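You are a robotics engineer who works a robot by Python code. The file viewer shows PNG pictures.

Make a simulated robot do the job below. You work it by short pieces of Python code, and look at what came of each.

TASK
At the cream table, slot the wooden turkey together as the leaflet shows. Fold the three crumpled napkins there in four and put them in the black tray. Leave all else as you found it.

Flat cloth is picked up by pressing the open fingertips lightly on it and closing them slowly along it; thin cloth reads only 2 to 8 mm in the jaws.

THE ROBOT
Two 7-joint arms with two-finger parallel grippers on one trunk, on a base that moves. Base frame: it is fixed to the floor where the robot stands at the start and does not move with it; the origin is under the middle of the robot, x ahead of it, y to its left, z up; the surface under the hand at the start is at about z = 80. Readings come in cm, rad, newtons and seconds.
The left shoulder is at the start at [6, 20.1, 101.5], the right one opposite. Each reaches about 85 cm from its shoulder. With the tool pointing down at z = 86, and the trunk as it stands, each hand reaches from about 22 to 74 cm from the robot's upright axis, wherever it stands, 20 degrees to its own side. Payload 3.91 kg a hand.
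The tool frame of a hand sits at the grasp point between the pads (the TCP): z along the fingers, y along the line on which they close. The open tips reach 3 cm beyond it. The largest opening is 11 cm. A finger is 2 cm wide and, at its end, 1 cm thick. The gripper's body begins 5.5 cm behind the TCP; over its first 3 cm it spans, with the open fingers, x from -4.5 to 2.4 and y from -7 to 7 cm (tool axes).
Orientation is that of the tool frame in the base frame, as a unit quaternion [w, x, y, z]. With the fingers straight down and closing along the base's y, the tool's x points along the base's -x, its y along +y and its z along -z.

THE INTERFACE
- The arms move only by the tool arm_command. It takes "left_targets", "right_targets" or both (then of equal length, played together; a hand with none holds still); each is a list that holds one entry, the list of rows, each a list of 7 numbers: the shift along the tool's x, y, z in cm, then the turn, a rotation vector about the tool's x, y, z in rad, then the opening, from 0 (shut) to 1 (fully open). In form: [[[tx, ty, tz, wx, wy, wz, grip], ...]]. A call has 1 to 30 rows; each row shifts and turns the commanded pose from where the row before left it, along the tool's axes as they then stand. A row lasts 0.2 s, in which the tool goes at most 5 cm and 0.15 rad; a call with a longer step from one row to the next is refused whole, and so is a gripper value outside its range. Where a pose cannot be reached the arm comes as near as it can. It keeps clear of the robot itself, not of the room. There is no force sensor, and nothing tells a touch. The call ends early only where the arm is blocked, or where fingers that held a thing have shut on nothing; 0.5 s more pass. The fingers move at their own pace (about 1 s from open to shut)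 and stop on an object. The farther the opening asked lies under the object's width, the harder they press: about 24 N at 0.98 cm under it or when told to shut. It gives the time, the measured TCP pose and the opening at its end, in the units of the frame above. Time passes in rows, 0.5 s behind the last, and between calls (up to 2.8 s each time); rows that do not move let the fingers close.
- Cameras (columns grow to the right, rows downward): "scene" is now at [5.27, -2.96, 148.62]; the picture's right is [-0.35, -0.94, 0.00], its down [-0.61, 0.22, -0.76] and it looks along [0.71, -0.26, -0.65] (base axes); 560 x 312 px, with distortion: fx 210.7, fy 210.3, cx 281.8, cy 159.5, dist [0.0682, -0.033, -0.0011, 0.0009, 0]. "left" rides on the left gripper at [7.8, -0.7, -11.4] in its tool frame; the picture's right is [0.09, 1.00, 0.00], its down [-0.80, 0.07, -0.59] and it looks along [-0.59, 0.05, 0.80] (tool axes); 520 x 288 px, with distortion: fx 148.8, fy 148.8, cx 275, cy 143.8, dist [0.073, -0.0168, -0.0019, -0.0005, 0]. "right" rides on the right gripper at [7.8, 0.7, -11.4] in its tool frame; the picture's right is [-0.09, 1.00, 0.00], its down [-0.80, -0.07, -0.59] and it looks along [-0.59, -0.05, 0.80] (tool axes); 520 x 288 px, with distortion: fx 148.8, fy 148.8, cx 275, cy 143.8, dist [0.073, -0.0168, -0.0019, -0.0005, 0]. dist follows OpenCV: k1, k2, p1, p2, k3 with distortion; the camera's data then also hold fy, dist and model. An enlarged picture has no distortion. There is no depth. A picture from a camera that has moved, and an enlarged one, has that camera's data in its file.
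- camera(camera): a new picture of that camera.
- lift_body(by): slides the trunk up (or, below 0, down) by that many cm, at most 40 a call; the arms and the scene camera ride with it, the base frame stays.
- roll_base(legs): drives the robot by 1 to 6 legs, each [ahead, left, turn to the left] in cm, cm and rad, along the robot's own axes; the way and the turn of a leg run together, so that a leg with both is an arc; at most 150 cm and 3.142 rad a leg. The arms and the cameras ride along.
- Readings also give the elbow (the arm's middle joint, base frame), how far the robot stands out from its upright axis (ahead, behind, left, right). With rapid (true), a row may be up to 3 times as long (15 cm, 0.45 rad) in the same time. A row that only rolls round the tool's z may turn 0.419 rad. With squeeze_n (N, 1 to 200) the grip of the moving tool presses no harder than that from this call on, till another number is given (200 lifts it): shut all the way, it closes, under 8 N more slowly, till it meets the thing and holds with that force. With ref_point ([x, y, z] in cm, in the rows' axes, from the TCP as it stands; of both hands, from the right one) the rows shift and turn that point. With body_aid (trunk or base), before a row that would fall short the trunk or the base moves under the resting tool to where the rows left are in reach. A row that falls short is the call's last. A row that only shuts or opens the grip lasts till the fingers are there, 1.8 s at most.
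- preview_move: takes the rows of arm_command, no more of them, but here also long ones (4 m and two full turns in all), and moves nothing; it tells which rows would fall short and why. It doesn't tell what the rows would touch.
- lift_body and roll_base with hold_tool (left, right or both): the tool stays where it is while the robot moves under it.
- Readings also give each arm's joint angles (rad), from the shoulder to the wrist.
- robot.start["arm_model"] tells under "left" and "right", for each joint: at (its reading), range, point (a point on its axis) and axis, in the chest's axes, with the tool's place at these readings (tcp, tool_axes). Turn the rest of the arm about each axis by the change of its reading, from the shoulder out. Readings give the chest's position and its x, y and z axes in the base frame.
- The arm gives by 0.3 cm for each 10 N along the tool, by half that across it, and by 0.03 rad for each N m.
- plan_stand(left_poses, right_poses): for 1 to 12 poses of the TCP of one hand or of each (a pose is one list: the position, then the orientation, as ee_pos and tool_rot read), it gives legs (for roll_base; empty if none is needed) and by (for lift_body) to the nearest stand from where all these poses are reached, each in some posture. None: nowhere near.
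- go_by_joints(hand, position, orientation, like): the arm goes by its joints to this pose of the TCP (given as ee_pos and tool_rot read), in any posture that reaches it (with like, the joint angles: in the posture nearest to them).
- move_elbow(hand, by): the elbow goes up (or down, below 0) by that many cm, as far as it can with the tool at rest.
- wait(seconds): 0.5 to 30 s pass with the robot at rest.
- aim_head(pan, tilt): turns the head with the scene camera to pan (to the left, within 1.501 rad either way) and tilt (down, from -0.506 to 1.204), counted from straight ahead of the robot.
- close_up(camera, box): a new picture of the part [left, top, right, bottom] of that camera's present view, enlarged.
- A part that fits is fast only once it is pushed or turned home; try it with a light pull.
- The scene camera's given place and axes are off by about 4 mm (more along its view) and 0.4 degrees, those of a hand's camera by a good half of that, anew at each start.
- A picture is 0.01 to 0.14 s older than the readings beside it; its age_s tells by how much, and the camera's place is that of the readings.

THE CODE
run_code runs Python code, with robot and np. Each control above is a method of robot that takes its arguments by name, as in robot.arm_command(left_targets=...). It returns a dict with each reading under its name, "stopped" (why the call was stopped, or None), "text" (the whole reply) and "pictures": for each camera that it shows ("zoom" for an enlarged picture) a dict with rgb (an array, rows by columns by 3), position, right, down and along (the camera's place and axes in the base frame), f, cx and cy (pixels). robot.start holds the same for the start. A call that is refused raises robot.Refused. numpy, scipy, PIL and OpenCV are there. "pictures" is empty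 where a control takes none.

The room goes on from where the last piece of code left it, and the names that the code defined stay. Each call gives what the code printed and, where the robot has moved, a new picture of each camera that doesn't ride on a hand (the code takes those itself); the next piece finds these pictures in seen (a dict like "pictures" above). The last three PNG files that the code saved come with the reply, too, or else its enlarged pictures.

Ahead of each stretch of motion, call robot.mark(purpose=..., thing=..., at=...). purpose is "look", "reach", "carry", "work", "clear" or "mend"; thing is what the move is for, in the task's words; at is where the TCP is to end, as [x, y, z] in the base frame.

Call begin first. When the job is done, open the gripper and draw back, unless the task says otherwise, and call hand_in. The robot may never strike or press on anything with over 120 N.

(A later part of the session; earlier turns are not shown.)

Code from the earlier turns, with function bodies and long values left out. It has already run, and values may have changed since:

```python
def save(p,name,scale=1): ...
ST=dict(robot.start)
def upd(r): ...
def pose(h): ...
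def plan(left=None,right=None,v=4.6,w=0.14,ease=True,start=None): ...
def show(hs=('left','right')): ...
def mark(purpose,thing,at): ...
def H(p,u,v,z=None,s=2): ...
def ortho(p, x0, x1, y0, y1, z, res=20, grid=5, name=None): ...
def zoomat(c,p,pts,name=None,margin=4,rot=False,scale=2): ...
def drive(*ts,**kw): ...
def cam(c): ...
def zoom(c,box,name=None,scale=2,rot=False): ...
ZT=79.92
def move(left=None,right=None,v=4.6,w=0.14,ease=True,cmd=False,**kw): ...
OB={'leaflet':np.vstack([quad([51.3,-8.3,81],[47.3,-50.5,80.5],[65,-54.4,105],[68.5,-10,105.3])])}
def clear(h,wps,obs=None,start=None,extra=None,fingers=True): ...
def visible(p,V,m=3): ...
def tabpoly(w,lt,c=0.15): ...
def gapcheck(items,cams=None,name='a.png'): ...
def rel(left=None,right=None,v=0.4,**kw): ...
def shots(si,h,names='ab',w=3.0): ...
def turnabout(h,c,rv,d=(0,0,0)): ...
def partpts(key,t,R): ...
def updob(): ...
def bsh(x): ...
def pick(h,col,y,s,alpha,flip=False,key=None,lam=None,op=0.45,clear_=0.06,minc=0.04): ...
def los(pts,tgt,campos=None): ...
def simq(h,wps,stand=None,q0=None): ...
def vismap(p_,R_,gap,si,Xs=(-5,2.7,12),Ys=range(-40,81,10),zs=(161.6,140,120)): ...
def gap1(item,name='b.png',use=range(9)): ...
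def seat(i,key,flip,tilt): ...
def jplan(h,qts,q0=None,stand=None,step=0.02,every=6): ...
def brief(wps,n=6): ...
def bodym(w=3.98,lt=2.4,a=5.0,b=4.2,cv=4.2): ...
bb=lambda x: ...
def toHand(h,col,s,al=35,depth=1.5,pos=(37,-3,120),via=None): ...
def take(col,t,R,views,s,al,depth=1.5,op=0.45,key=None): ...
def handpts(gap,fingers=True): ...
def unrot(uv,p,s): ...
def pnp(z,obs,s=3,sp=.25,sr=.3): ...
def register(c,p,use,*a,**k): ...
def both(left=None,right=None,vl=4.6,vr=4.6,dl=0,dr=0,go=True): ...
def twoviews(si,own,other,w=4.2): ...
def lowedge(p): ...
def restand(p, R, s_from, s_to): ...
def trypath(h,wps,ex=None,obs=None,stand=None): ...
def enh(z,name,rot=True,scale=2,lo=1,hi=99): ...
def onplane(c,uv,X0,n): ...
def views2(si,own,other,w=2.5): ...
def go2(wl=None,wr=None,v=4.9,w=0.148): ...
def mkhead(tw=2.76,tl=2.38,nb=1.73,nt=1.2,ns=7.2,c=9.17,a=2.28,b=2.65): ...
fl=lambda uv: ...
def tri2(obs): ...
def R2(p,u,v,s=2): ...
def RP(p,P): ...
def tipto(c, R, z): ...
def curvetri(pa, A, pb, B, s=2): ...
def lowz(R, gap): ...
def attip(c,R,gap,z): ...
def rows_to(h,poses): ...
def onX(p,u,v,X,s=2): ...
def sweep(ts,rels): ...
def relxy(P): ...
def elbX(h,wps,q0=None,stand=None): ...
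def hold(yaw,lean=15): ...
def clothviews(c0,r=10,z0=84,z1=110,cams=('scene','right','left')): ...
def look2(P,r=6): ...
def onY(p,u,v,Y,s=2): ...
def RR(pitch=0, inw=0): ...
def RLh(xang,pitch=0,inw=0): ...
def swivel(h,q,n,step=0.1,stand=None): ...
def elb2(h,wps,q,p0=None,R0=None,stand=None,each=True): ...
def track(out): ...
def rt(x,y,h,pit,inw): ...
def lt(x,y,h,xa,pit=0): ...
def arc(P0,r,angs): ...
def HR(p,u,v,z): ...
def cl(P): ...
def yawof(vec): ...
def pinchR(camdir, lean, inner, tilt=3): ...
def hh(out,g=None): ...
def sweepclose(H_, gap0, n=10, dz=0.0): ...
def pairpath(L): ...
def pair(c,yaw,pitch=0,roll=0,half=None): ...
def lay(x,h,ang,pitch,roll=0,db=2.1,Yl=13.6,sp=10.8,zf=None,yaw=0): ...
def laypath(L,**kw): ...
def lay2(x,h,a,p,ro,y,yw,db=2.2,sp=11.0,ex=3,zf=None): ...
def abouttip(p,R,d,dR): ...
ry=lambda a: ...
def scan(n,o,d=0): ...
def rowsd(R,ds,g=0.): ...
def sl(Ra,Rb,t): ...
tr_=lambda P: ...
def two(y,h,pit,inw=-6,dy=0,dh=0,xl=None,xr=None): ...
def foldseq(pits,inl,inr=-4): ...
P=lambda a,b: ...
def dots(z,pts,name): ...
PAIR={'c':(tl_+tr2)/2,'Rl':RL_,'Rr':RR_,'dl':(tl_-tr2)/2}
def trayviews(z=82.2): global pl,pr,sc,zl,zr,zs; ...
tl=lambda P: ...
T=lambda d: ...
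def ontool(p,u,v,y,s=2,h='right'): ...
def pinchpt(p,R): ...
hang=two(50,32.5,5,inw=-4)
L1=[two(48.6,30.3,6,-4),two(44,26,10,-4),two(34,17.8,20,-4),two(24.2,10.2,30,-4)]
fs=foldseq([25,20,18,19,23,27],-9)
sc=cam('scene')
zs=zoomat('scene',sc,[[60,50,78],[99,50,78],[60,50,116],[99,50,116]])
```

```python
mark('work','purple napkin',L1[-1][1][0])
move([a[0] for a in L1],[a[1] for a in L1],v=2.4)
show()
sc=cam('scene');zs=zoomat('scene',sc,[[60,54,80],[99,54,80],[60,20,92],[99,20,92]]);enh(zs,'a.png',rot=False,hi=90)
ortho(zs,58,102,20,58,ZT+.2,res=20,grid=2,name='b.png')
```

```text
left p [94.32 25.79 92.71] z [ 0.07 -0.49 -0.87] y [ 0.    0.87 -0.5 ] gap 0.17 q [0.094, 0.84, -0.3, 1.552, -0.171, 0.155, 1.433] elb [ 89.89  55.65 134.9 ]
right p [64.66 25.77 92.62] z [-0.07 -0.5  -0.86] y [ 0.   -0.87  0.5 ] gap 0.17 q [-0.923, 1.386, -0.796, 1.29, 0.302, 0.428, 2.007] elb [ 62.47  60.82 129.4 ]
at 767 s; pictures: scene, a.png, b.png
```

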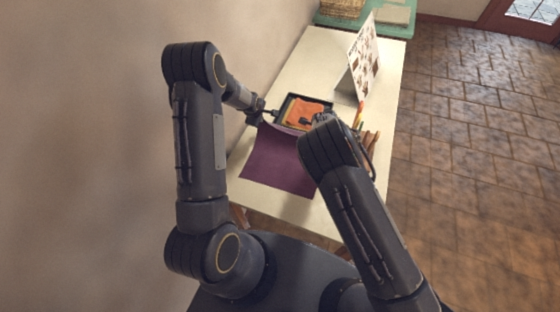

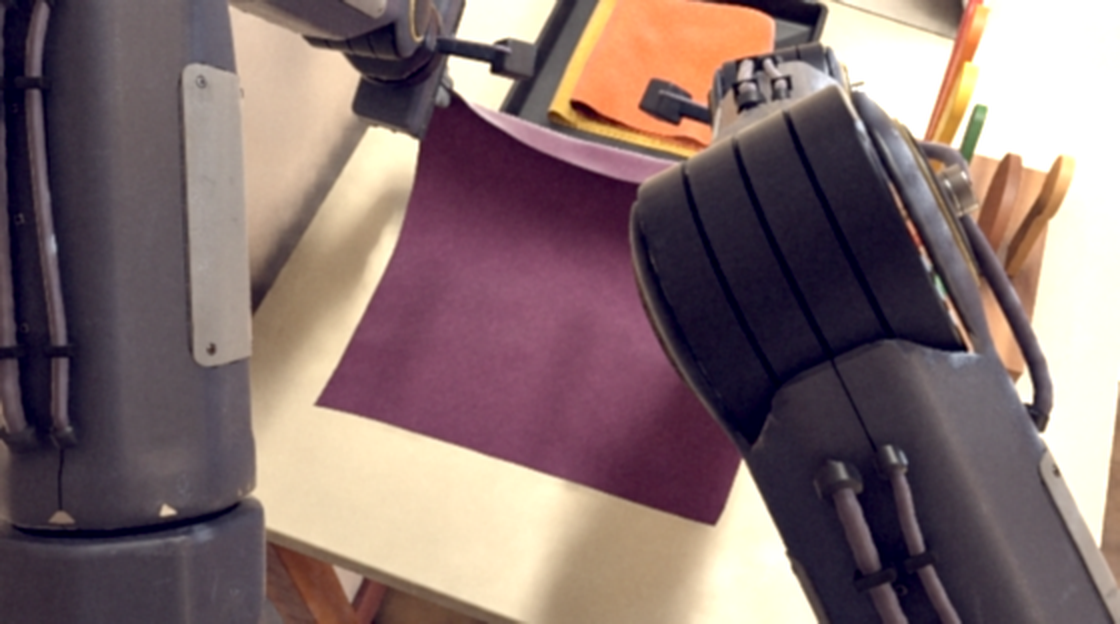

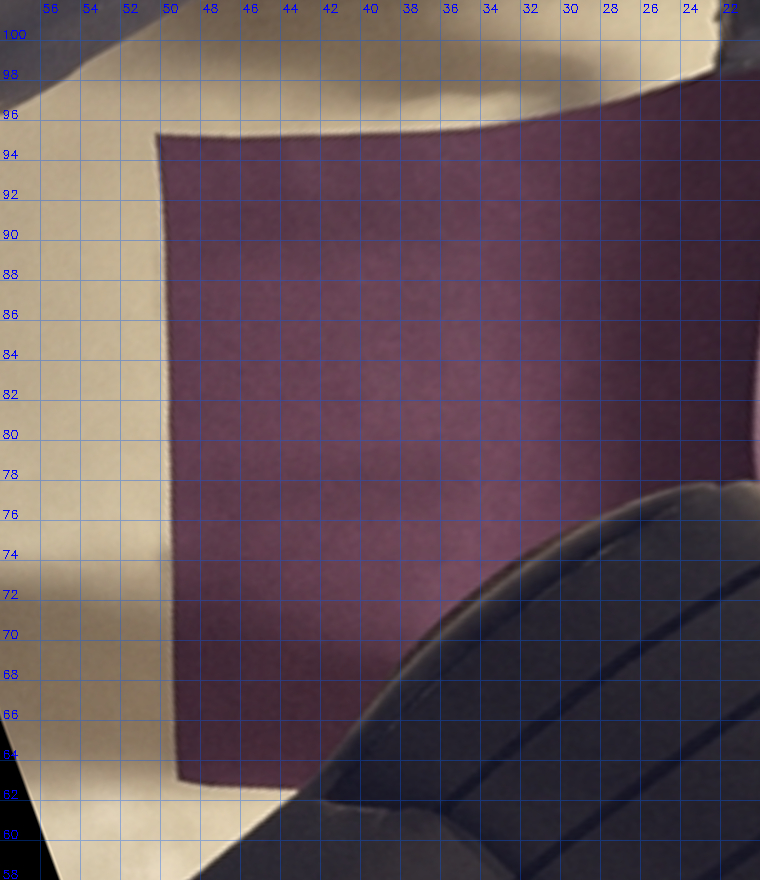

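```python
print(H(zs,315,405,ZT+.2),H(zs,714,525,ZT+.2),H(zs,520,463,ZT+.2))
F=33.2;fs=foldseq([25,20,18,19,23,27],-9)
mark('work','purple napkin',fs[-1][1][0])
move([a[0] for a in fs],[a[1] for a in fs],v=2)
show()
sc=cam('scene');zs=zoomat('scene',sc,[[60,54,80],[99,54,80],[60,28,84],[99,28,84]]);enh(zs,'a.png',rot=False,hi=90)
pl=cam('left');zl=zoomat('left',pl,[[97,53,80],[97,30,80],[86,53,80],[86,30,80]]);enh(zl,'b.png',rot=False,hi=90)
pr=cam('right');zr=zoomat('right',pr,[[61,53,80],[61,30,80],[72,53,80],[72,30,80]]);enh(zr,'c.png',rot=False,hi=90)
```

```text
[95.18 50.21 80.12] [63.05 49.07 80.12] [78.28 49.32 80.12]
left p [94.49 47.79 84.65] z [ 0.16 -0.45 -0.88] y [-0.    0.89 -0.45] gap 0.17 q [0.044, 0.904, -0.581, 2.236, -0.25, -0.567, 1.503] elb [ 88.25  54.12 133.7 ]
right p [65.18 47.86 84.78] z [-0.07 -0.45 -0.89] y [ 0.   -0.89  0.45] gap 0.17 q [-1.302, 1.41, -0.621, 1.916, 0.487, 0.026, 2.142] elb [ 68.18  71.92 130.6 ]
at 771 s; pictures: scene, a.png, b.png, c.png
```

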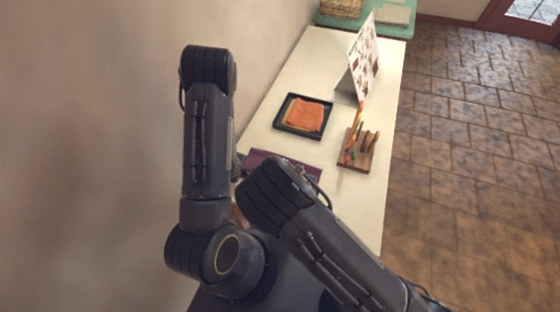

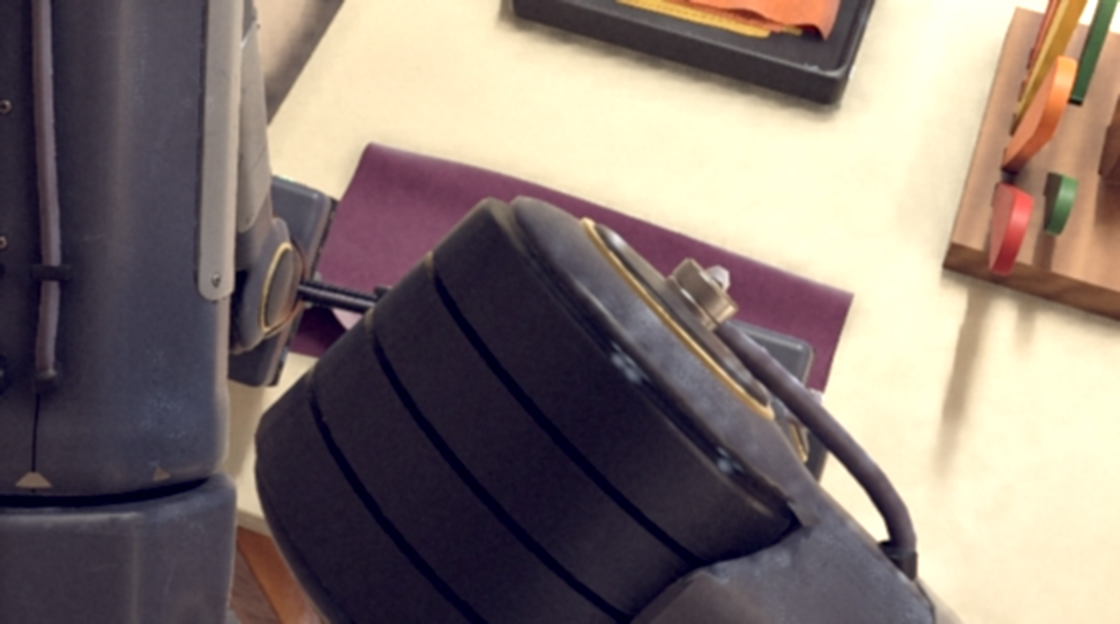

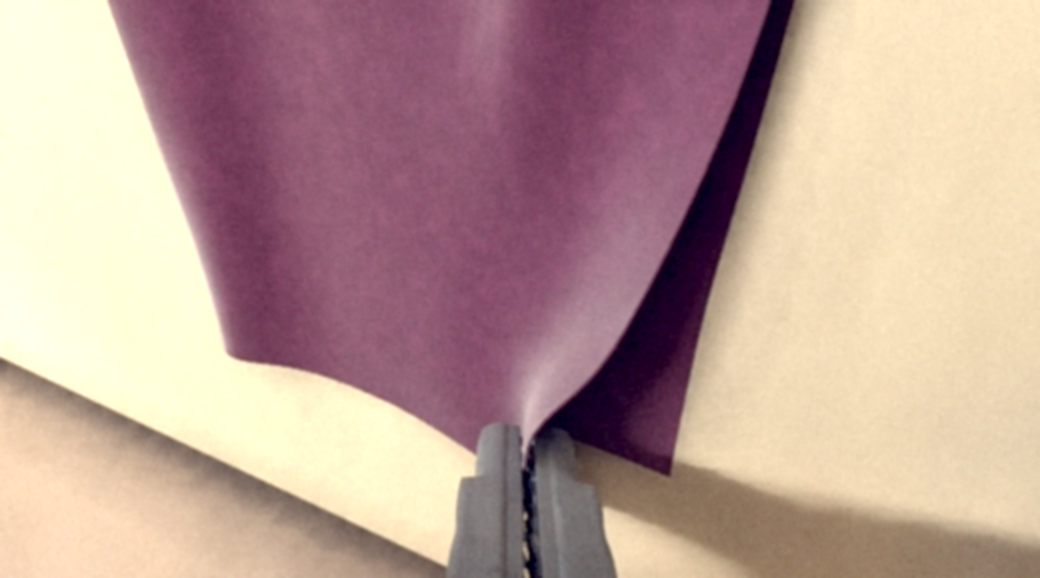

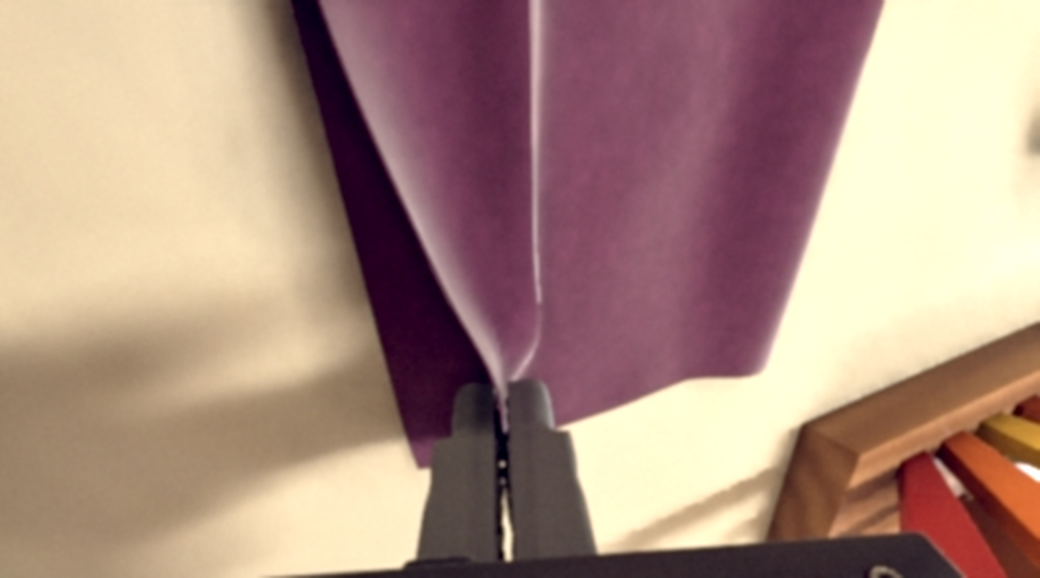

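```python
print('L corner',H(zl,670,475,ZT+.15),'L fold',H(zl,229,354,ZT+.8),'hem mid',H(zl,795,0,ZT+.15))
print('R corner',H(zr,418,467,ZT+.15),'R fold',H(zr,762,373,ZT+.8),'hem mid',H(zr,292,0,ZT+.15))
print('fold mid',H(zl,110,0,ZT+.8),H(zr,884,0,ZT+.8))
for h in('left','right'):
    p,R=pose(h);print(h,'tip',p+R.apply([0,0,3]))
print('scene fold',H(zs,368,144,ZT+1.2),H(zs,853,294,ZT+1.2))
```

```text
L corner [95.16 50.12 80.07] L fold [96.49 33.92 80.72] hem mid [85.39 49.44 80.07]
R corner [62.86 48.55 80.07] R fold [61.89 34.5  80.72] hem mid [73.92 49.01 80.07]
fold mid [87.05 33.1  80.72] [72.74 33.19 80.72]
left tip [94.96 46.45 82.01]
right tip [64.97 46.52 82.11]
scene fold [96.08 34.66 81.12] [62.5  34.78 81.12]
at 771 s; pictures: none, as the robot has not moved
```

```python
sl_=two(47.2,1.55,25,-9,xl=94.05)[0];sr_=two(46.2,1.5,25,-4,xr=64.3)[1]
mark('work','purple napkin',sr_[0])
move([sl_],[sr_],v=0.6)
def rel(s):
    a=[(s[0]+[0,dy,0],s[1],g/11) for dy,g in((.5,.9),(1.0,1.7),(1.6,2.2),(2.2,2.2))]
    b=[(s[0]+[0,dy,dz],s[1],2.2/11) for dy,dz in((3.4,1),(4,3),(3,7))]
    return a,b
al,bl=rel(sl_);ar,br=rel(sr_)
mark('clear','purple napkin',br[-1][0])
move(al,ar,v=.35,ease=False)
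move(bl,br,v=1.6)
show()
pl=cam('left');zl=zoomat('left',pl,[[97,53,80],[97,30,80],[80,53,80],[80,30,80]]);enh(zl,'b.png',rot=False,hi=90)
pr=cam('right');zr=zoomat('right',pr,[[61,53,80],[61,30,80],[78,53,80],[78,30,80]]);enh(zr,'c.png',rot=False,hi=90)
```

```text
left p [93.5  51.47 91.21] z [ 0.16 -0.41 -0.9 ] y [-0.01  0.91 -0.42] gap 2.2 q [-0.11, 0.646, -0.691, 2.41, -0.229, -0.428, 1.429] elb [ 87.15  60.48 140.7 ]
right p [64.5  50.45 91.08] z [-0.06 -0.42 -0.91] y [ 0.   -0.91  0.42] gap 2.27 q [-1.408, 1.222, -0.688, 2.039, 0.471, 0.143, 2.112] elb [ 65.22  75.68 136.2 ]
at 776 s; pictures: scene, b.png, c.png
```

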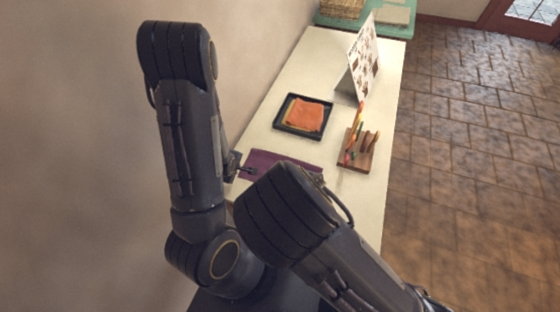

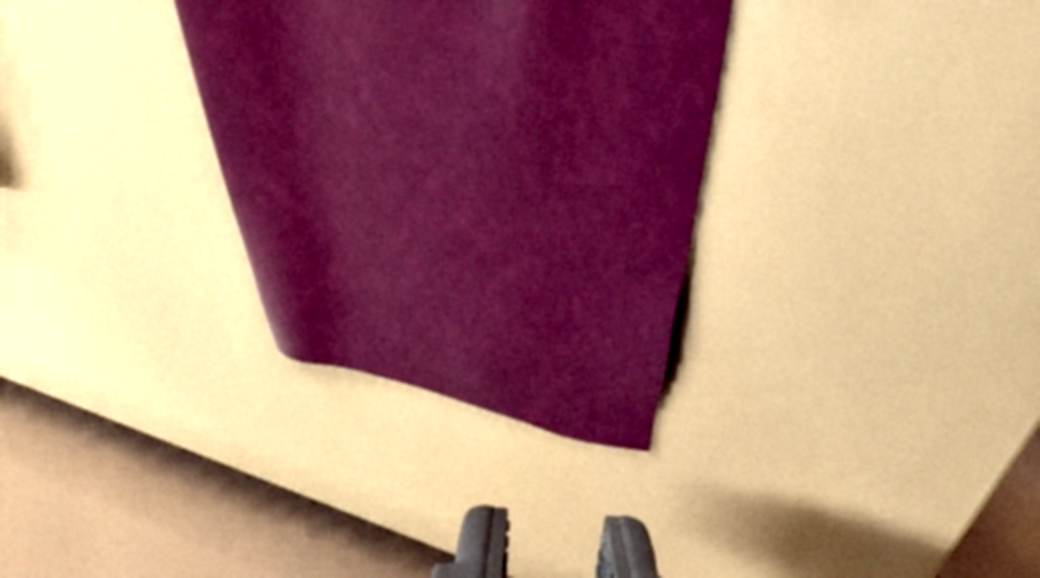

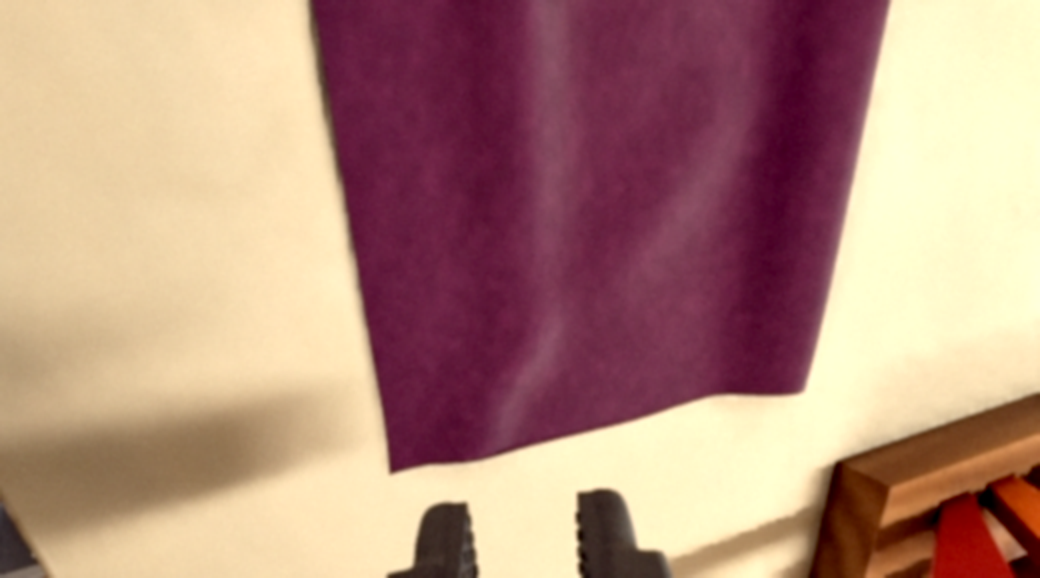

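```python
nL=H(zl,650,450,ZT+.3);fL=H(zl,283,352,ZT+1.2);nR=H(zr,390,472,ZT+.3);fR=H(zr,805,391,ZT+1.2)
print(nL,fL,nR,fR)
print('edge R',[H(zr,*uv,ZT+.3).round(1) for uv in[(480,460),(560,440),(640,419),(710,396)]])
print('hem R',[H(zr,*uv,ZT+.3).round(1) for uv in[(365,310),(340,170),(312,0)]],'fold',[H(zr,*uv,ZT+1).round(1) for uv in[(845,200),(888,0)]])
print('hem L',[H(zl,*uv,ZT+.3).round(1) for uv in[(690,250),(730,0)]],'fold',[H(zl,*uv,ZT+1).round(1) for uv in[(232,200),(175,0)]])
ortho(zr,58,80,28,54,ZT+.3,res=30,grid=2,name='a.png')
print({k:(v if not hasattr(v,'as_matrix') else v.as_matrix().round(2)) for k,v in PAIR.items()})
for nm in('pa','pb','Ra','Rb','u','v','G0'):
    o=globals().get(nm);print(nm,o.as_matrix().round(2) if hasattr(o,'as_matrix') else o)
```

```text
[95.32 50.22 80.22] [95.6  35.08 81.12] [62.89 50.06 80.22] [61.86 33.75 81.12]
edge R [array([62.4, 47. , 80.2]), array([62.3, 43.9, 80.2]), array([62.2, 40.6, 80.2]), array([62.3, 37.6, 80.2])]
hem R [array([67.7, 49.8, 80.2]), array([70.9, 49.6, 80.2]), array([74. , 49.5, 80.2])] fold [array([68.1, 33.3, 80.9]), array([72.9, 33.1, 80.9])]
hem L [array([89.2, 50. , 80.2]), array([84.2, 49.6, 80.2])] fold [array([90.7, 33.9, 80.9]), array([85.8, 33.3, 80.9])]
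{'c': array([69.21, 42.36, 80.36]), 'Rl': array([[-0.03,  1.  ,  0.05],
       [ 0.99,  0.03, -0.17],
       [-0.17,  0.05, -0.98]]), 'Rr': array([[-0.03,  1.  ,  0.  ],
       [ 0.97,  0.03,  0.24],
       [ 0.24,  0.01, -0.97]]), 'dl': array([ 0.05,  5.48, -0.04])}
pa [66.09 48.23 83.29]
pb [66.16 36.18 83.17]
Ra [[-0.   -1.    0.  ]
 [-0.97  0.    0.26]
 [-0.26  0.   -0.97]]
Rb [[ 0.    0.99  0.15]
 [ 0.1  -0.15  0.98]
 [ 0.99  0.01 -0.1 ]]
u [-0. -1. -0.]
v [ 0.03 -1.    0.  ]
G0 6.6
at 776 s; pictures: a.png
```

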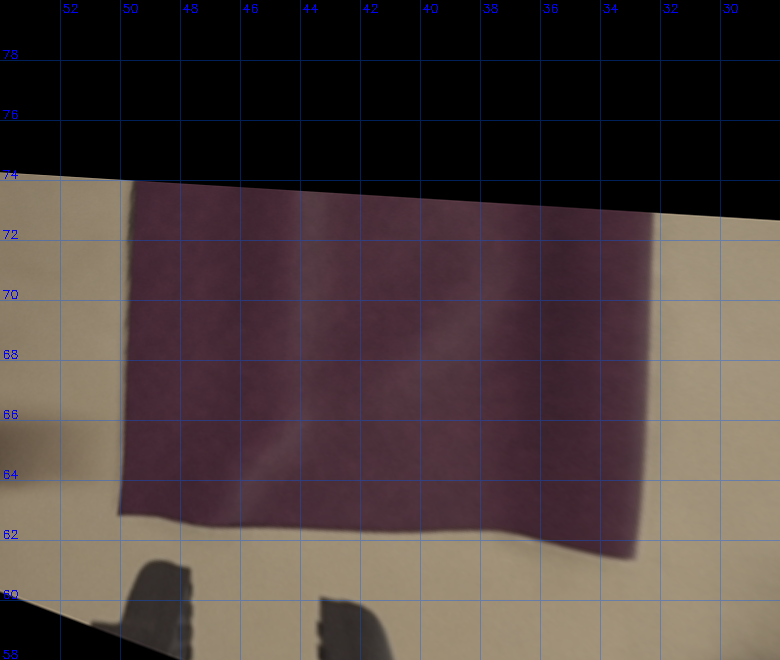

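```python
print('block corner bottom',H(zr,838,462,ZT),' top',H(zr,888,487,ZT+3.0))
u=np.array([1.,0,0]);v=np.array([0,-1.,0]);G0=6.6
Ra=pinchR(-v,10,u);Rb=pinchR(-v,-14,u,0.5)
pa=attip([64.95,47.35],Ra,G0,ZT+.03);pb=attip([65.0,36.5],Rb,G0,ZT+.06)
print(pa,pb)
pL,RL_=pose('left');pR,RR_=pose('right')
print('rot',np.degrees((Ra*RL_.inv()).as_rotvec()).round(0),np.degrees((Rb*RR_.inv()).as_rotvec()).round(0))
g=G0/11
wl=[(np.array([84,51.5,92.]),sl(RL_,Ra,.4),g*.7),(np.array([71,49.5,91.]),sl(RL_,Ra,.9),g),(pa+[0,0,7],Ra,g)]
wr=[(np.array([65,42,92.]),sl(RR_,Rb,.45),g*.7),(np.array([65,36.5,91.]),sl(RR_,Rb,.9),g),(pb+[0,0,7],Rb,g)]
out=plan(wl,wr,v=3.4,w=.148);print(len(out['left']));hh(out)
print(robot.preview_move(left_targets=[out['left'][:30]],right_targets=[out['right'][:30]])['text'])
clear('right',wr+[(pb,Rb,g)]);clear('left',wl+[(pa,Ra,g)])
ql=elb2('left',wl+[(pa,Ra,g)],np.array(ST['left_joint angles']));qr=elb2('right',wr+[(pb,Rb,g)],np.array(ST['right_joint angles']))
T=OB['turkey'];m=T[:,1]>28;print(T[m].min(0),T[m].max(0))
```

```text
block corner bottom [57.28 29.67 79.92]  top [57.4  29.92 82.92]
[64.8  47.87 83.29] [64.97 35.77 83.17]
rot [ 21. -22. -88.] [33.  5. 92.]
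14
hand to hand (np.float64(2.4), 13)
every row is in reach
{'leaflet': (np.float64(36.4), array([65. , 35.8, 83.2]), array([ -4.,   1., -22.])), 'turkey': (np.float64(3.2), array([65. , 37.3, 91.1]), array([-2.4, -5.8, -5.5])), 'block': (np.float64(5.2), array([65. , 35.8, 83.2]), array([-1. , -4.9, -1.5])), 'tray': (np.float64(11.6), array([65. , 35.8, 83.2]), array([-4.7,  1.8, -7.5])), 'wall': (np.float64(29.9), array([64.5, 49.9, 91.1]), array([ 10. ,   2.3, -14.5]))}
{'leaflet': (np.float64(53.7), array([64.8, 47.9, 85.2]), array([-4.7, -1.8, -7.5])), 'turkey': (np.float64(9.6), array([64.8, 47.9, 87.2]), array([-2.4, -5.8, -5.5])), 'block': (np.float64(16.5), array([64.8, 47.9, 83.3]), array([-1. , -4.3,  3. ])), 'tray': (np.float64(26.4), array([64.8, 47.9, 83.3]), array([-4.7,  1.8, -7.5])), 'wall': (np.float64(8.9), array([92.8, 51.5, 91.3]), array([-4.7,  1.8, -7.5]))}
    left [84. 52. 92.] maxX 85 err 0.00 margin 0.20 j6 0.30 [-0.5   0.73 -0.75  2.45 -0.29 -0.3   1.17] [ 79.  61. 142.]
    left [71. 50. 91.] maxX 77 err 0.00 margin 0.22 j6 0.00 [-0.76  0.87 -0.54  2.23 -0.46  0.08  0.98] [ 71.  62. 141.]
    left [65. 48. 90.] maxX 69 err 0.00 margin 0.50 j6 0.16 [-0.79  0.95 -0.41  2.07 -0.46  0.24  0.95] [ 68.  61. 140.]
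    left [65. 48. 83.] maxX 66 err 0.00 margin 0.61 j6 0.06 [-0.77  1.19 -0.44  2.01 -0.45  0.06  1.  ] [ 64.  58. 134.]
    right [65. 42. 92.] maxX 63 err 0.00 margin 0.64 j6 0.14 [-0.79  1.04 -0.34  1.72  0.03  0.42  1.42] [ 53.  60. 138.]
    right [65. 36. 91.] maxX 52 err 0.00 margin 0.84 j6 0.51 [-0.46  1.22 -0.06  1.2  -0.16  1.02  0.72] [ 49.  52. 130.]
    right [65. 36. 90.] maxX 49 err 0.00 margin 0.77 j6 1.09 [-0.43  1.29 -0.03  1.08 -0.19  1.15  0.57] [ 49.  51. 128.]
    right [65. 36. 83.] maxX 50 err 0.00 margin 0.62 j6 1.06 [-0.4   1.44 -0.04  1.02 -0.2   1.06  0.56] [ 50.  50. 123.]
[51.52 28.   84.43] [55.53 37.39 98.89]
at 776 s; pictures: scene
```

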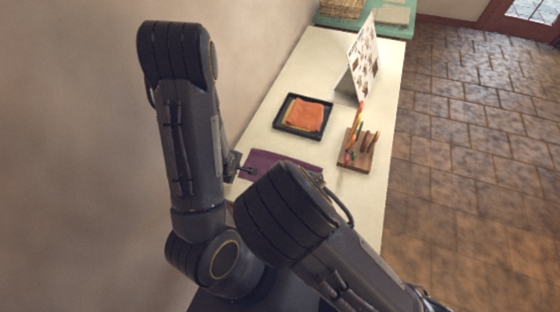

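```python
mark('reach','purple napkin',pb)
move(wl,wr,v=3.4,w=.148)
show()
pl=cam('left');zl=zoomat('left',pl,[[58,53,80],[58,32,80],[74,53,80],[74,32,80]]);ortho(zl,58,76,30,56,ZT+.3,res=30,grid=2,name='b.png')
pr=cam('right');zr=zoomat('right',pr,[[58,52,80],[58,30,80],[74,52,80],[74,30,80]]);ortho(zr,56,76,28,54,ZT+.3,res=30,grid=2,name='c.png')
```

```text
left p [64.87 47.92 90.21] z [ 0.05 -0.17 -0.98] y [ 1.   -0.    0.05] gap 6.51 q [-0.792, 0.946, -0.414, 2.061, -0.435, 0.246, 0.923] elb [ 68.44  61.54 139.7 ]
right p [64.95 35.76 90.35] z [ 0.01  0.24 -0.97] y [ 1.   -0.    0.01] gap 6.54 q [-0.44, 1.283, -0.037, 1.073, -0.182, 1.154, 0.564] elb [ 49.37  51.65 128.2 ]
at 780 s; pictures: scene, b.png, c.png
```

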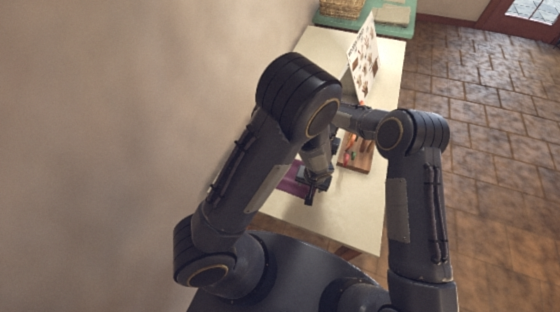

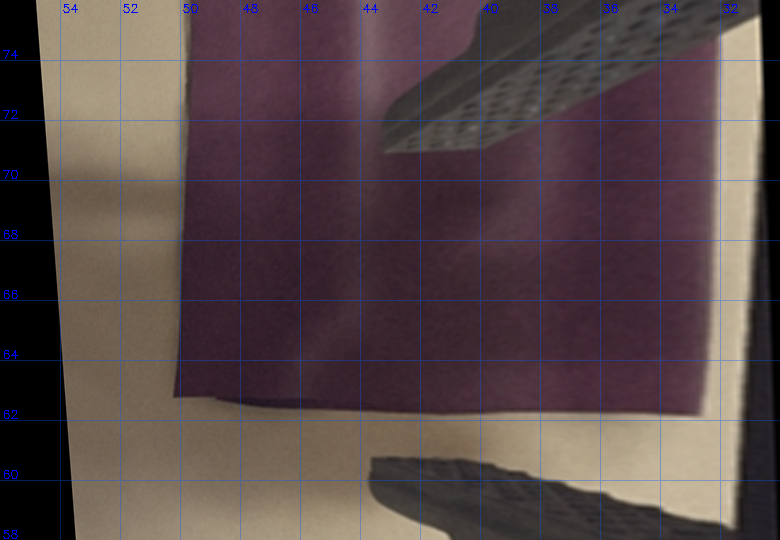

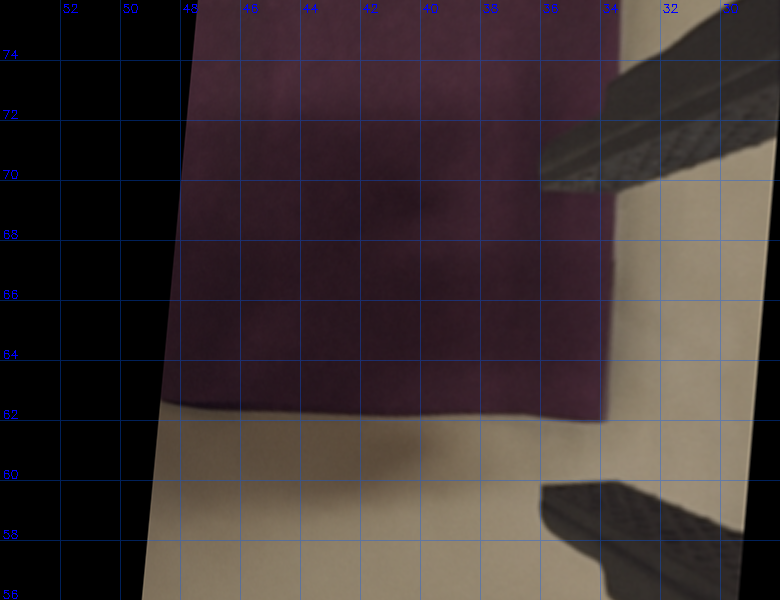

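```python
pa=attip([64.8,47.35],Ra,G0,ZT+.03);pb=attip([64.8,36.5],Rb,G0,ZT+.06)
mark('reach','purple napkin',pb)
move([(pa,Ra,g)],[(pb,Rb,g)],v=1.3)
show()
print(pose('left')[0]-pa,pose('right')[0]-pb)
mark('work','purple napkin',pb+u*3)
sweepclose({'left':(pa,Ra,u),'right':(pb,Rb,u)},G0)
show()
pl=cam('left');zl=zoom('left',[215,60,345,165]);enh(zl,'b.png',rot=False,hi=90)
pr=cam('right');zr=zoom('right',[195,60,325,165]);enh(zr,'c.png',rot=False,hi=90)
```

```text
left p [64.69 47.82 83.38] z [ 0.05 -0.17 -0.98] y [ 1.   -0.    0.05] gap 6.51 q [-0.77, 1.178, -0.438, 2.002, -0.41, 0.073, 0.955] elb [ 64.    58.42 134.1 ]
right p [64.73 35.71 83.26] z [ 0.01  0.24 -0.97] y [ 1.   -0.    0.01] gap 6.54 q [-0.4, 1.428, -0.049, 1.018, -0.19, 1.058, 0.545] elb [ 50.24  50.06 123.51]
[ 0.04 -0.05  0.09] [-0.04 -0.06  0.09]
left p [67.69 47.78 83.35] z [ 0.05 -0.18 -0.98] y [1.   0.   0.05] gap 0.35 q [-0.716, 1.155, -0.469, 2.047, -0.438, 0.019, 0.915] elb [ 65.58  57.45 134.2 ]
right p [67.81 35.75 83.3 ] z [ 0.01  0.24 -0.97] y [ 1.   -0.    0.01] gap 0.28 q [-0.443, 1.484, -0.038, 0.92, -0.178, 1.115, 0.578] elb [ 52.24  50.45 122.2 ]
at 785 s; pictures: scene, b.png, c.png
```

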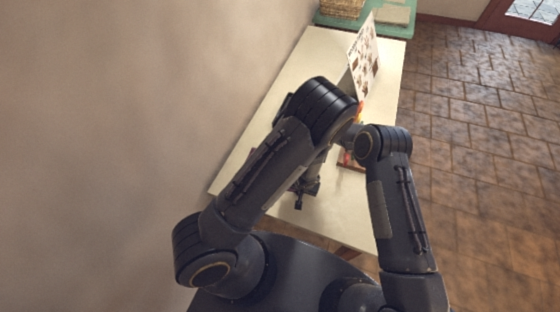

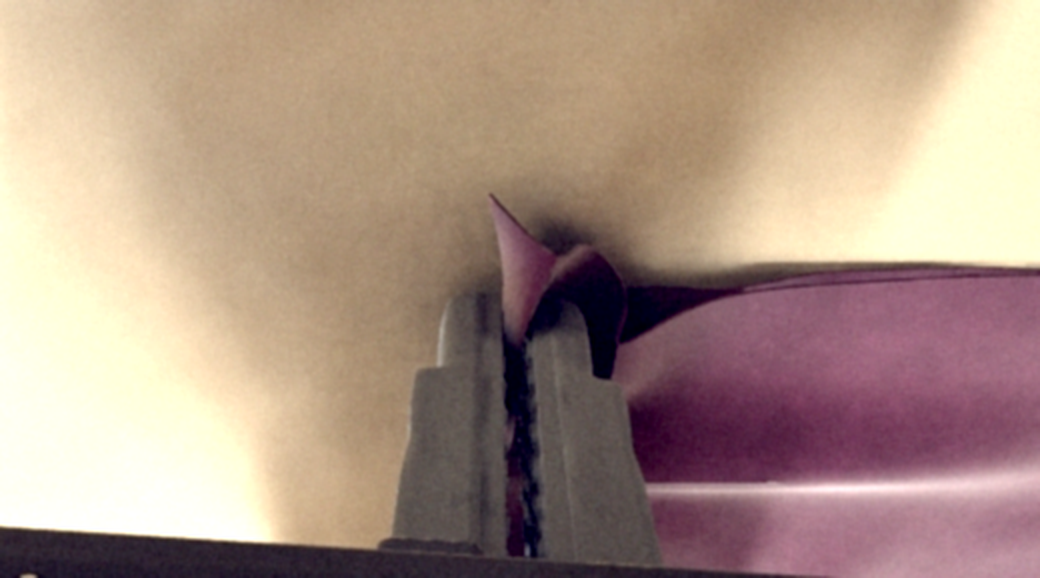

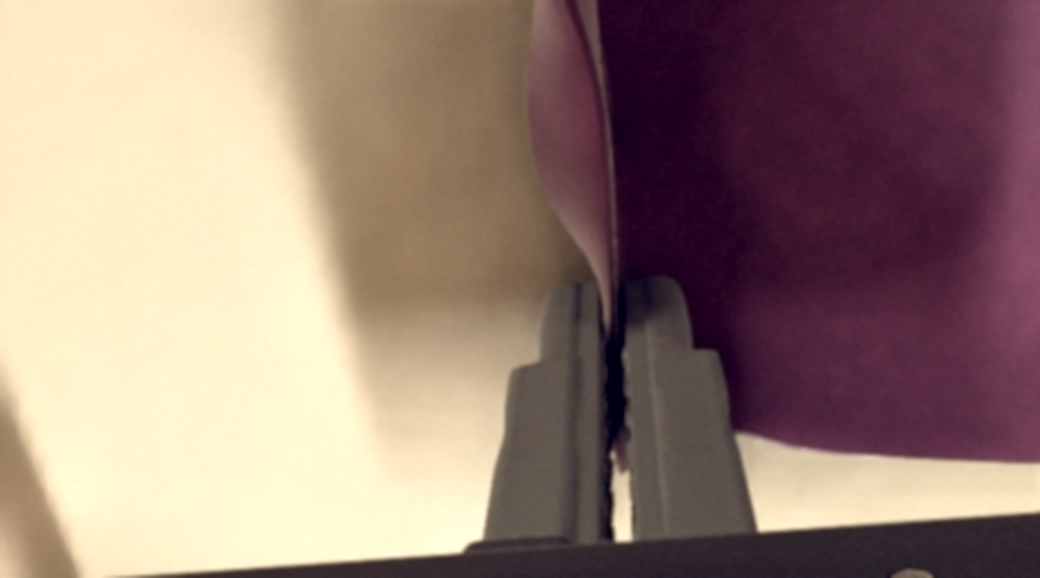

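```python
zl=zoom('left',[250,85,337,133]);enh(zl,'a.png',rot=False,hi=75)
zr=zoom('right',[215,0,325,75]);enh(zr,'c.png',rot=False,hi=75)
enh(pl,'b.png',rot=False,hi=95)
```

```text
at 785 s; pictures: a.png, c.png, b.png
```

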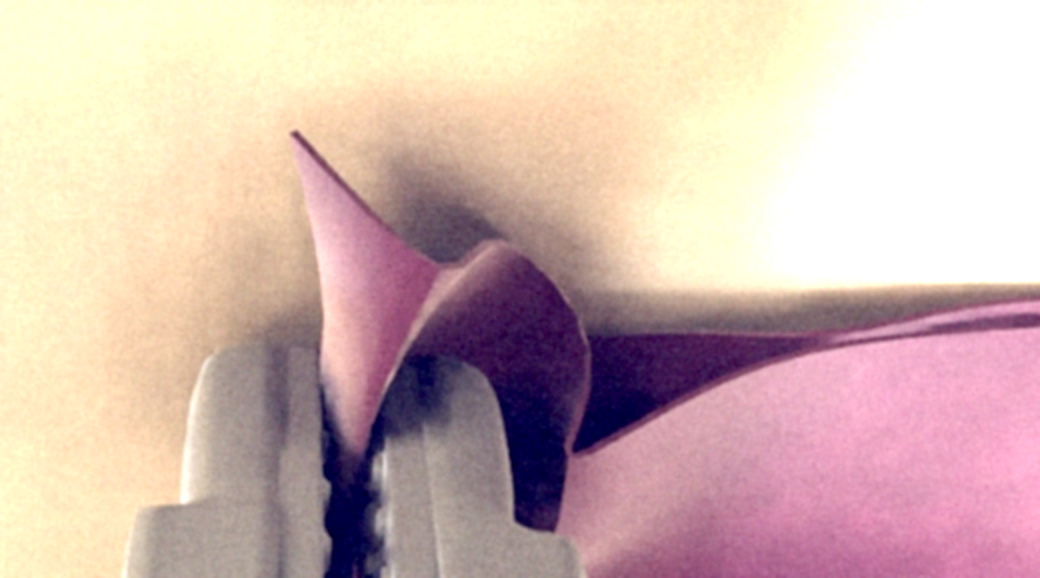

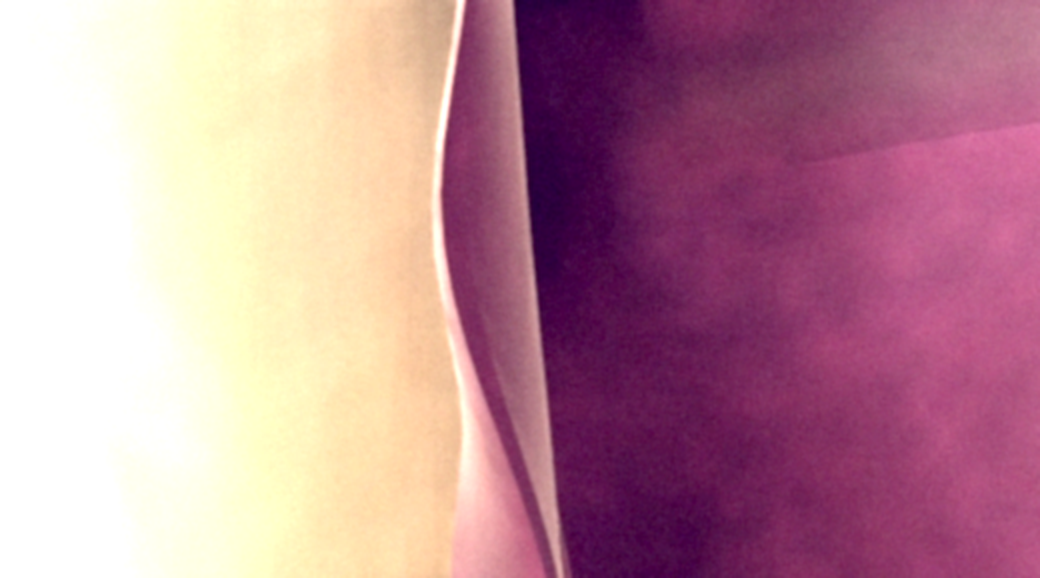

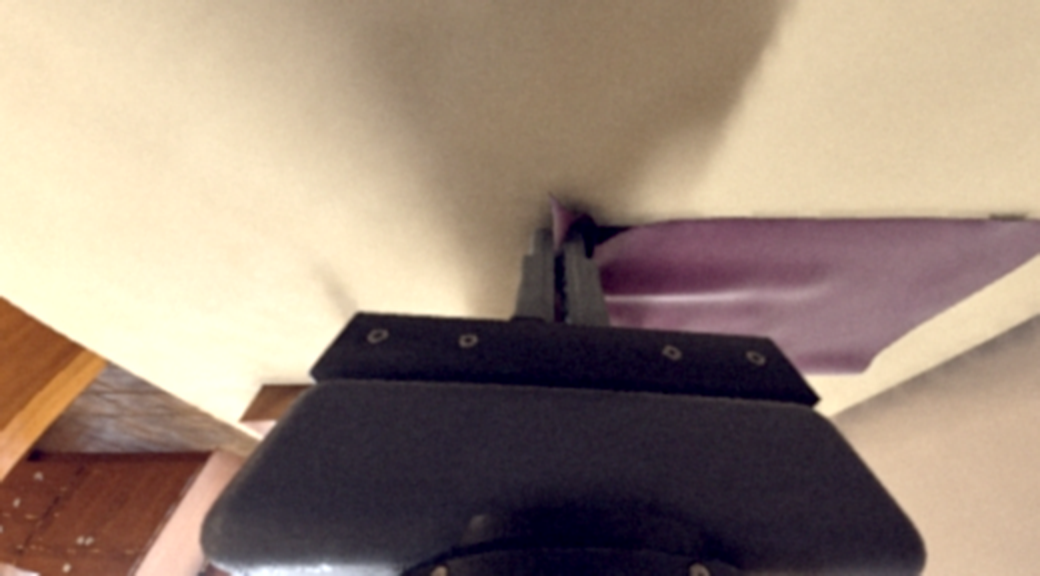

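```python
pL,RL_=pose('left');pR,RR_=pose('right')
tl=pL+RL_.apply([0,0,3]);tr=pR+RR_.apply([0,0,3]);c=(tl+tr)/2
PAIR={'c':c,'Rl':RL_,'Rr':RR_,'dl':tl-c};y0=yawof(PAIR['dl'])-90;print(c,PAIR['dl'],y0)
LP=[((69.3,41.9,86),y0,0),((73.3,41.3,96),y0-4,1),((76.7,40.5,104),-15,3),((79,39,111),-40,8),((81,35,115),-70,15),((82,31,116.5),-88.6,20)]
wl,wr=pairpath(LP)
out=plan(wl,wr,v=3,w=.14);print(len(out['left']));hh(out)
print(robot.preview_move(left_targets=[out['left'][:30]],right_targets=[out['right'][:30]])['text'])
clear('right',wr);clear('left',wl)
ql=elb2('left',wl,np.array(ST['left_joint angles']));qr=elb2('right',wr,np.array(ST['right_joint angles']))
```

```text
[67.83 41.87 80.39] [0.   5.39 0.01] -0.04771270390189386
20
hand to hand (np.float64(1.9), 14)
every row is in reach
{'leaflet': (np.float64(36.4), array([68.1, 35.8, 84.2]), array([ -4.,  -2., -22.])), 'turkey': (np.float64(6.7), array([68.1, 35.8, 84.2]), array([ 2.4, -5.8, -6.5])), 'block': (np.float64(7.9), array([68.1, 35.8, 84.2]), array([-2.4, -5.8, -5.5])), 'tray': (np.float64(12.1), array([68.1, 35.8, 84.2]), array([-4.7,  0.6, -7.5])), 'wall': (np.float64(22.3), array([ 75.9,  31.9, 119.2]), array([ 10. ,   1.2, -10.5]))}
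{'leaflet': (np.float64(44.9), array([ 87.9,  32.3, 119.2]), array([-1.,  2.,  3.])), 'turkey': (np.float64(11.2), array([67.9, 47.8, 84.3]), array([-2.4, -5.8, -6.5])), 'block': (np.float64(18.1), array([67.9, 47.8, 84.3]), array([-2.4, -5.8, -5.5])), 'tray': (np.float64(26.5), array([67.9, 47.8, 84.3]), array([-4.7,  0.6, -7.5])), 'wall': (np.float64(5.1), array([ 87.9,  32.3, 119.2]), array([ 10. ,  -1.2, -14.5]))}
    left [69. 48. 89.] maxX 70 err 0.00 margin 0.53 j6 0.07 [-0.71  0.95 -0.47  2.13 -0.48  0.14  0.87] [ 70.  60. 139.]
    left [74. 47. 99.] maxX 80 err 0.00 margin 0.49 j6 0.23 [-0.63  0.55 -0.41  2.16 -0.54  0.46  0.66] [ 80.  66. 145.]
    left [ 78.  46. 107.] maxX 87 err 0.00 margin 0.52 j6 0.60 [-0.52  0.27 -0.33  2.09 -0.52  0.74  0.29] [ 87.  72. 147.]
    left [ 82.  44. 114.] maxX 90 err 0.00 margin 0.60 j6 0.80 [-0.4   0.13 -0.27  1.94 -0.47  0.91 -0.36] [ 90.  76. 147.]
    left [ 86.  38. 118.] maxX 90 err 0.00 margin 0.76 j6 0.90 [-0.23  0.17 -0.25  1.71 -0.28  0.91 -1.18] [ 90.  75. 146.]
    left [ 88.  32. 119.] maxX 90 err 0.00 margin 1.01 j6 0.91 [-0.08  0.29 -0.19  1.49 -0.08  0.95 -1.71] [ 90.  71. 145.]
    right [69. 36. 89.] maxX 52 err 0.00 margin 0.62 j6 1.15 [-0.49  1.39 -0.03  0.94 -0.16  1.19  0.61] [ 52.  51. 126.]
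    right [73. 35. 99.] maxX 53 err 0.00 margin 0.60 j6 1.26 [-0.57  1.3  -0.01  0.81 -0.12  1.4   0.72] [ 53.  53. 129.]
    right [ 75.  35. 107.] maxX 53 err 0.00 margin 0.47 j6 1.46 [-0.61  1.24 -0.01  0.68 -0.05  1.53  0.91] [ 53.  54. 131.]
    right [ 75.  35. 114.] maxX 52 err 0.00 margin 0.52 j6 1.39 [-0.65  1.04 -0.05  0.84  0.04  1.39  1.3 ] [ 50.  57. 137.]
    right [ 75.  34. 118.] maxX 50 err 0.00 margin 0.69 j6 1.13 [-0.77  0.9  -0.2   1.01  0.05  1.13  1.79] [ 50.  62. 141.]
    right [ 76.  32. 119.] maxX 52 err 0.00 margin 0.86 j6 1.04 [-0.89  0.92 -0.35  1.   -0.    1.04  2.14] [ 52.  64. 141.]
at 785 s; pictures: scene
```

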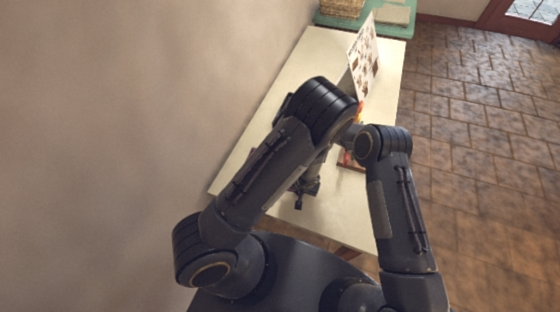

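```python
mark('carry','purple napkin',wr[-1][0])
move(wl[:2],wr[:2],v=2.6,w=.14)
show()
pl=cam('left');zl=zoom('left',[225,40,425,165]);enh(zl,'b.png',rot=False,hi=90)
pr=cam('right');zr=zoom('right',[195,20,395,165]);enh(zr,'c.png',rot=False,hi=90)
sc=cam('scene');zs=zoomat('scene',sc,[[66,52,80],[98,52,80],[66,30,98],[98,30,80]]);enh(zs,'a.png',rot=False,hi=90)
```

```text
left p [73.41 47.3  98.95] z [ 0.06 -0.17 -0.98] y [ 1.   -0.06  0.07] gap 0.35 q [-0.607, 0.545, -0.375, 2.15, -0.565, 0.482, 0.696] elb [ 80.54  66.3  145.1 ]
right p [72.7  35.26 98.79] z [ 0.04  0.24 -0.97] y [ 1.   -0.07  0.02] gap 0.28 q [-0.569, 1.304, -0.01, 0.805, -0.115, 1.405, 0.707] elb [ 53.09  53.39 128.9 ]
at 788 s; pictures: scene, b.png, c.png, a.png
```

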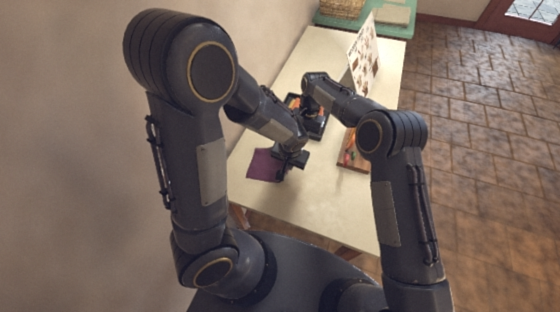

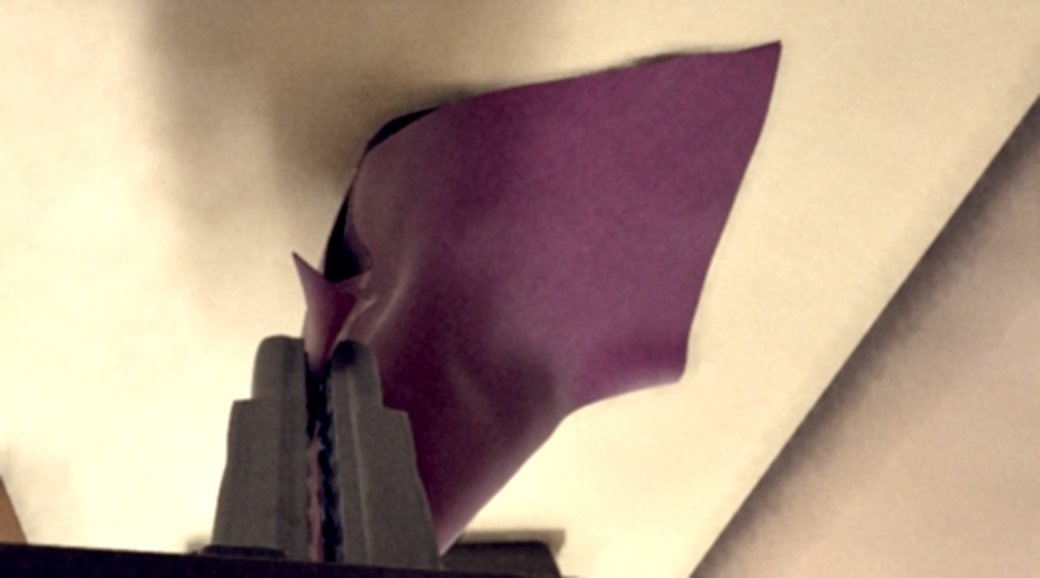

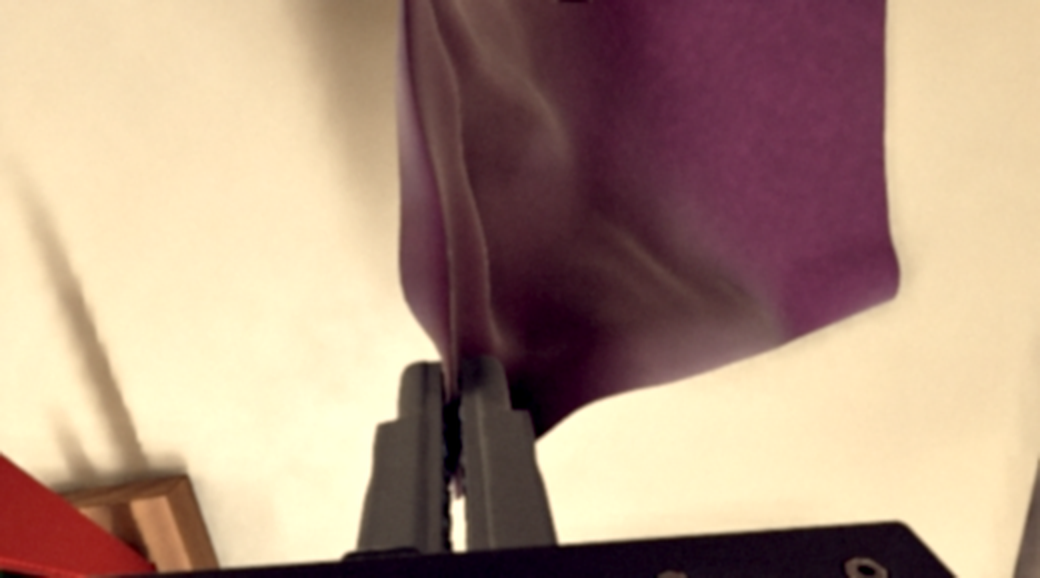

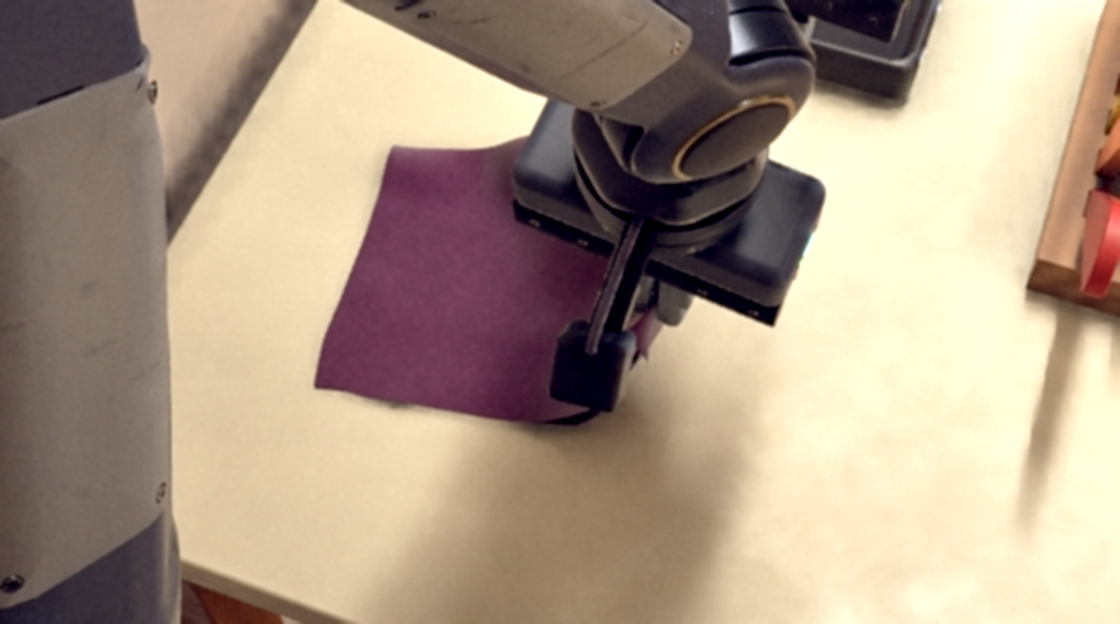

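```python
move(wl[2:],wr[2:],v=3,w=.14)
show()
sc=cam('scene');zs=zoomat('scene',sc,[[70,31,84],[94,31,84],[70,31,120],[94,31,120]]);enh(zs,'a.png',rot=False,hi=90)
pl=cam('left');save(pl,'b.png',2)
pr=cam('right');save(pr,'c.png',2)
```

```text
left p [ 87.86  32.24 119.24] z [-0.17 -0.39 -0.9 ] y [ 0.02 -0.92  0.39] gap 0.35 q [-0.042, 0.293, -0.136, 1.491, -0.105, 0.942, -1.684] elb [ 90.75  70.93 145.1 ]
right p [ 75.84  31.83 119.25] z [ 0.25 -0.34 -0.91] y [ 0.02 -0.94  0.35] gap 0.28 q [-0.894, 0.915, -0.36, 1.0, 0.005, 1.038, 2.135] elb [ 52.26  64.08 141.1 ]
at 792 s; pictures: scene, a.png, b.png, c.png
```

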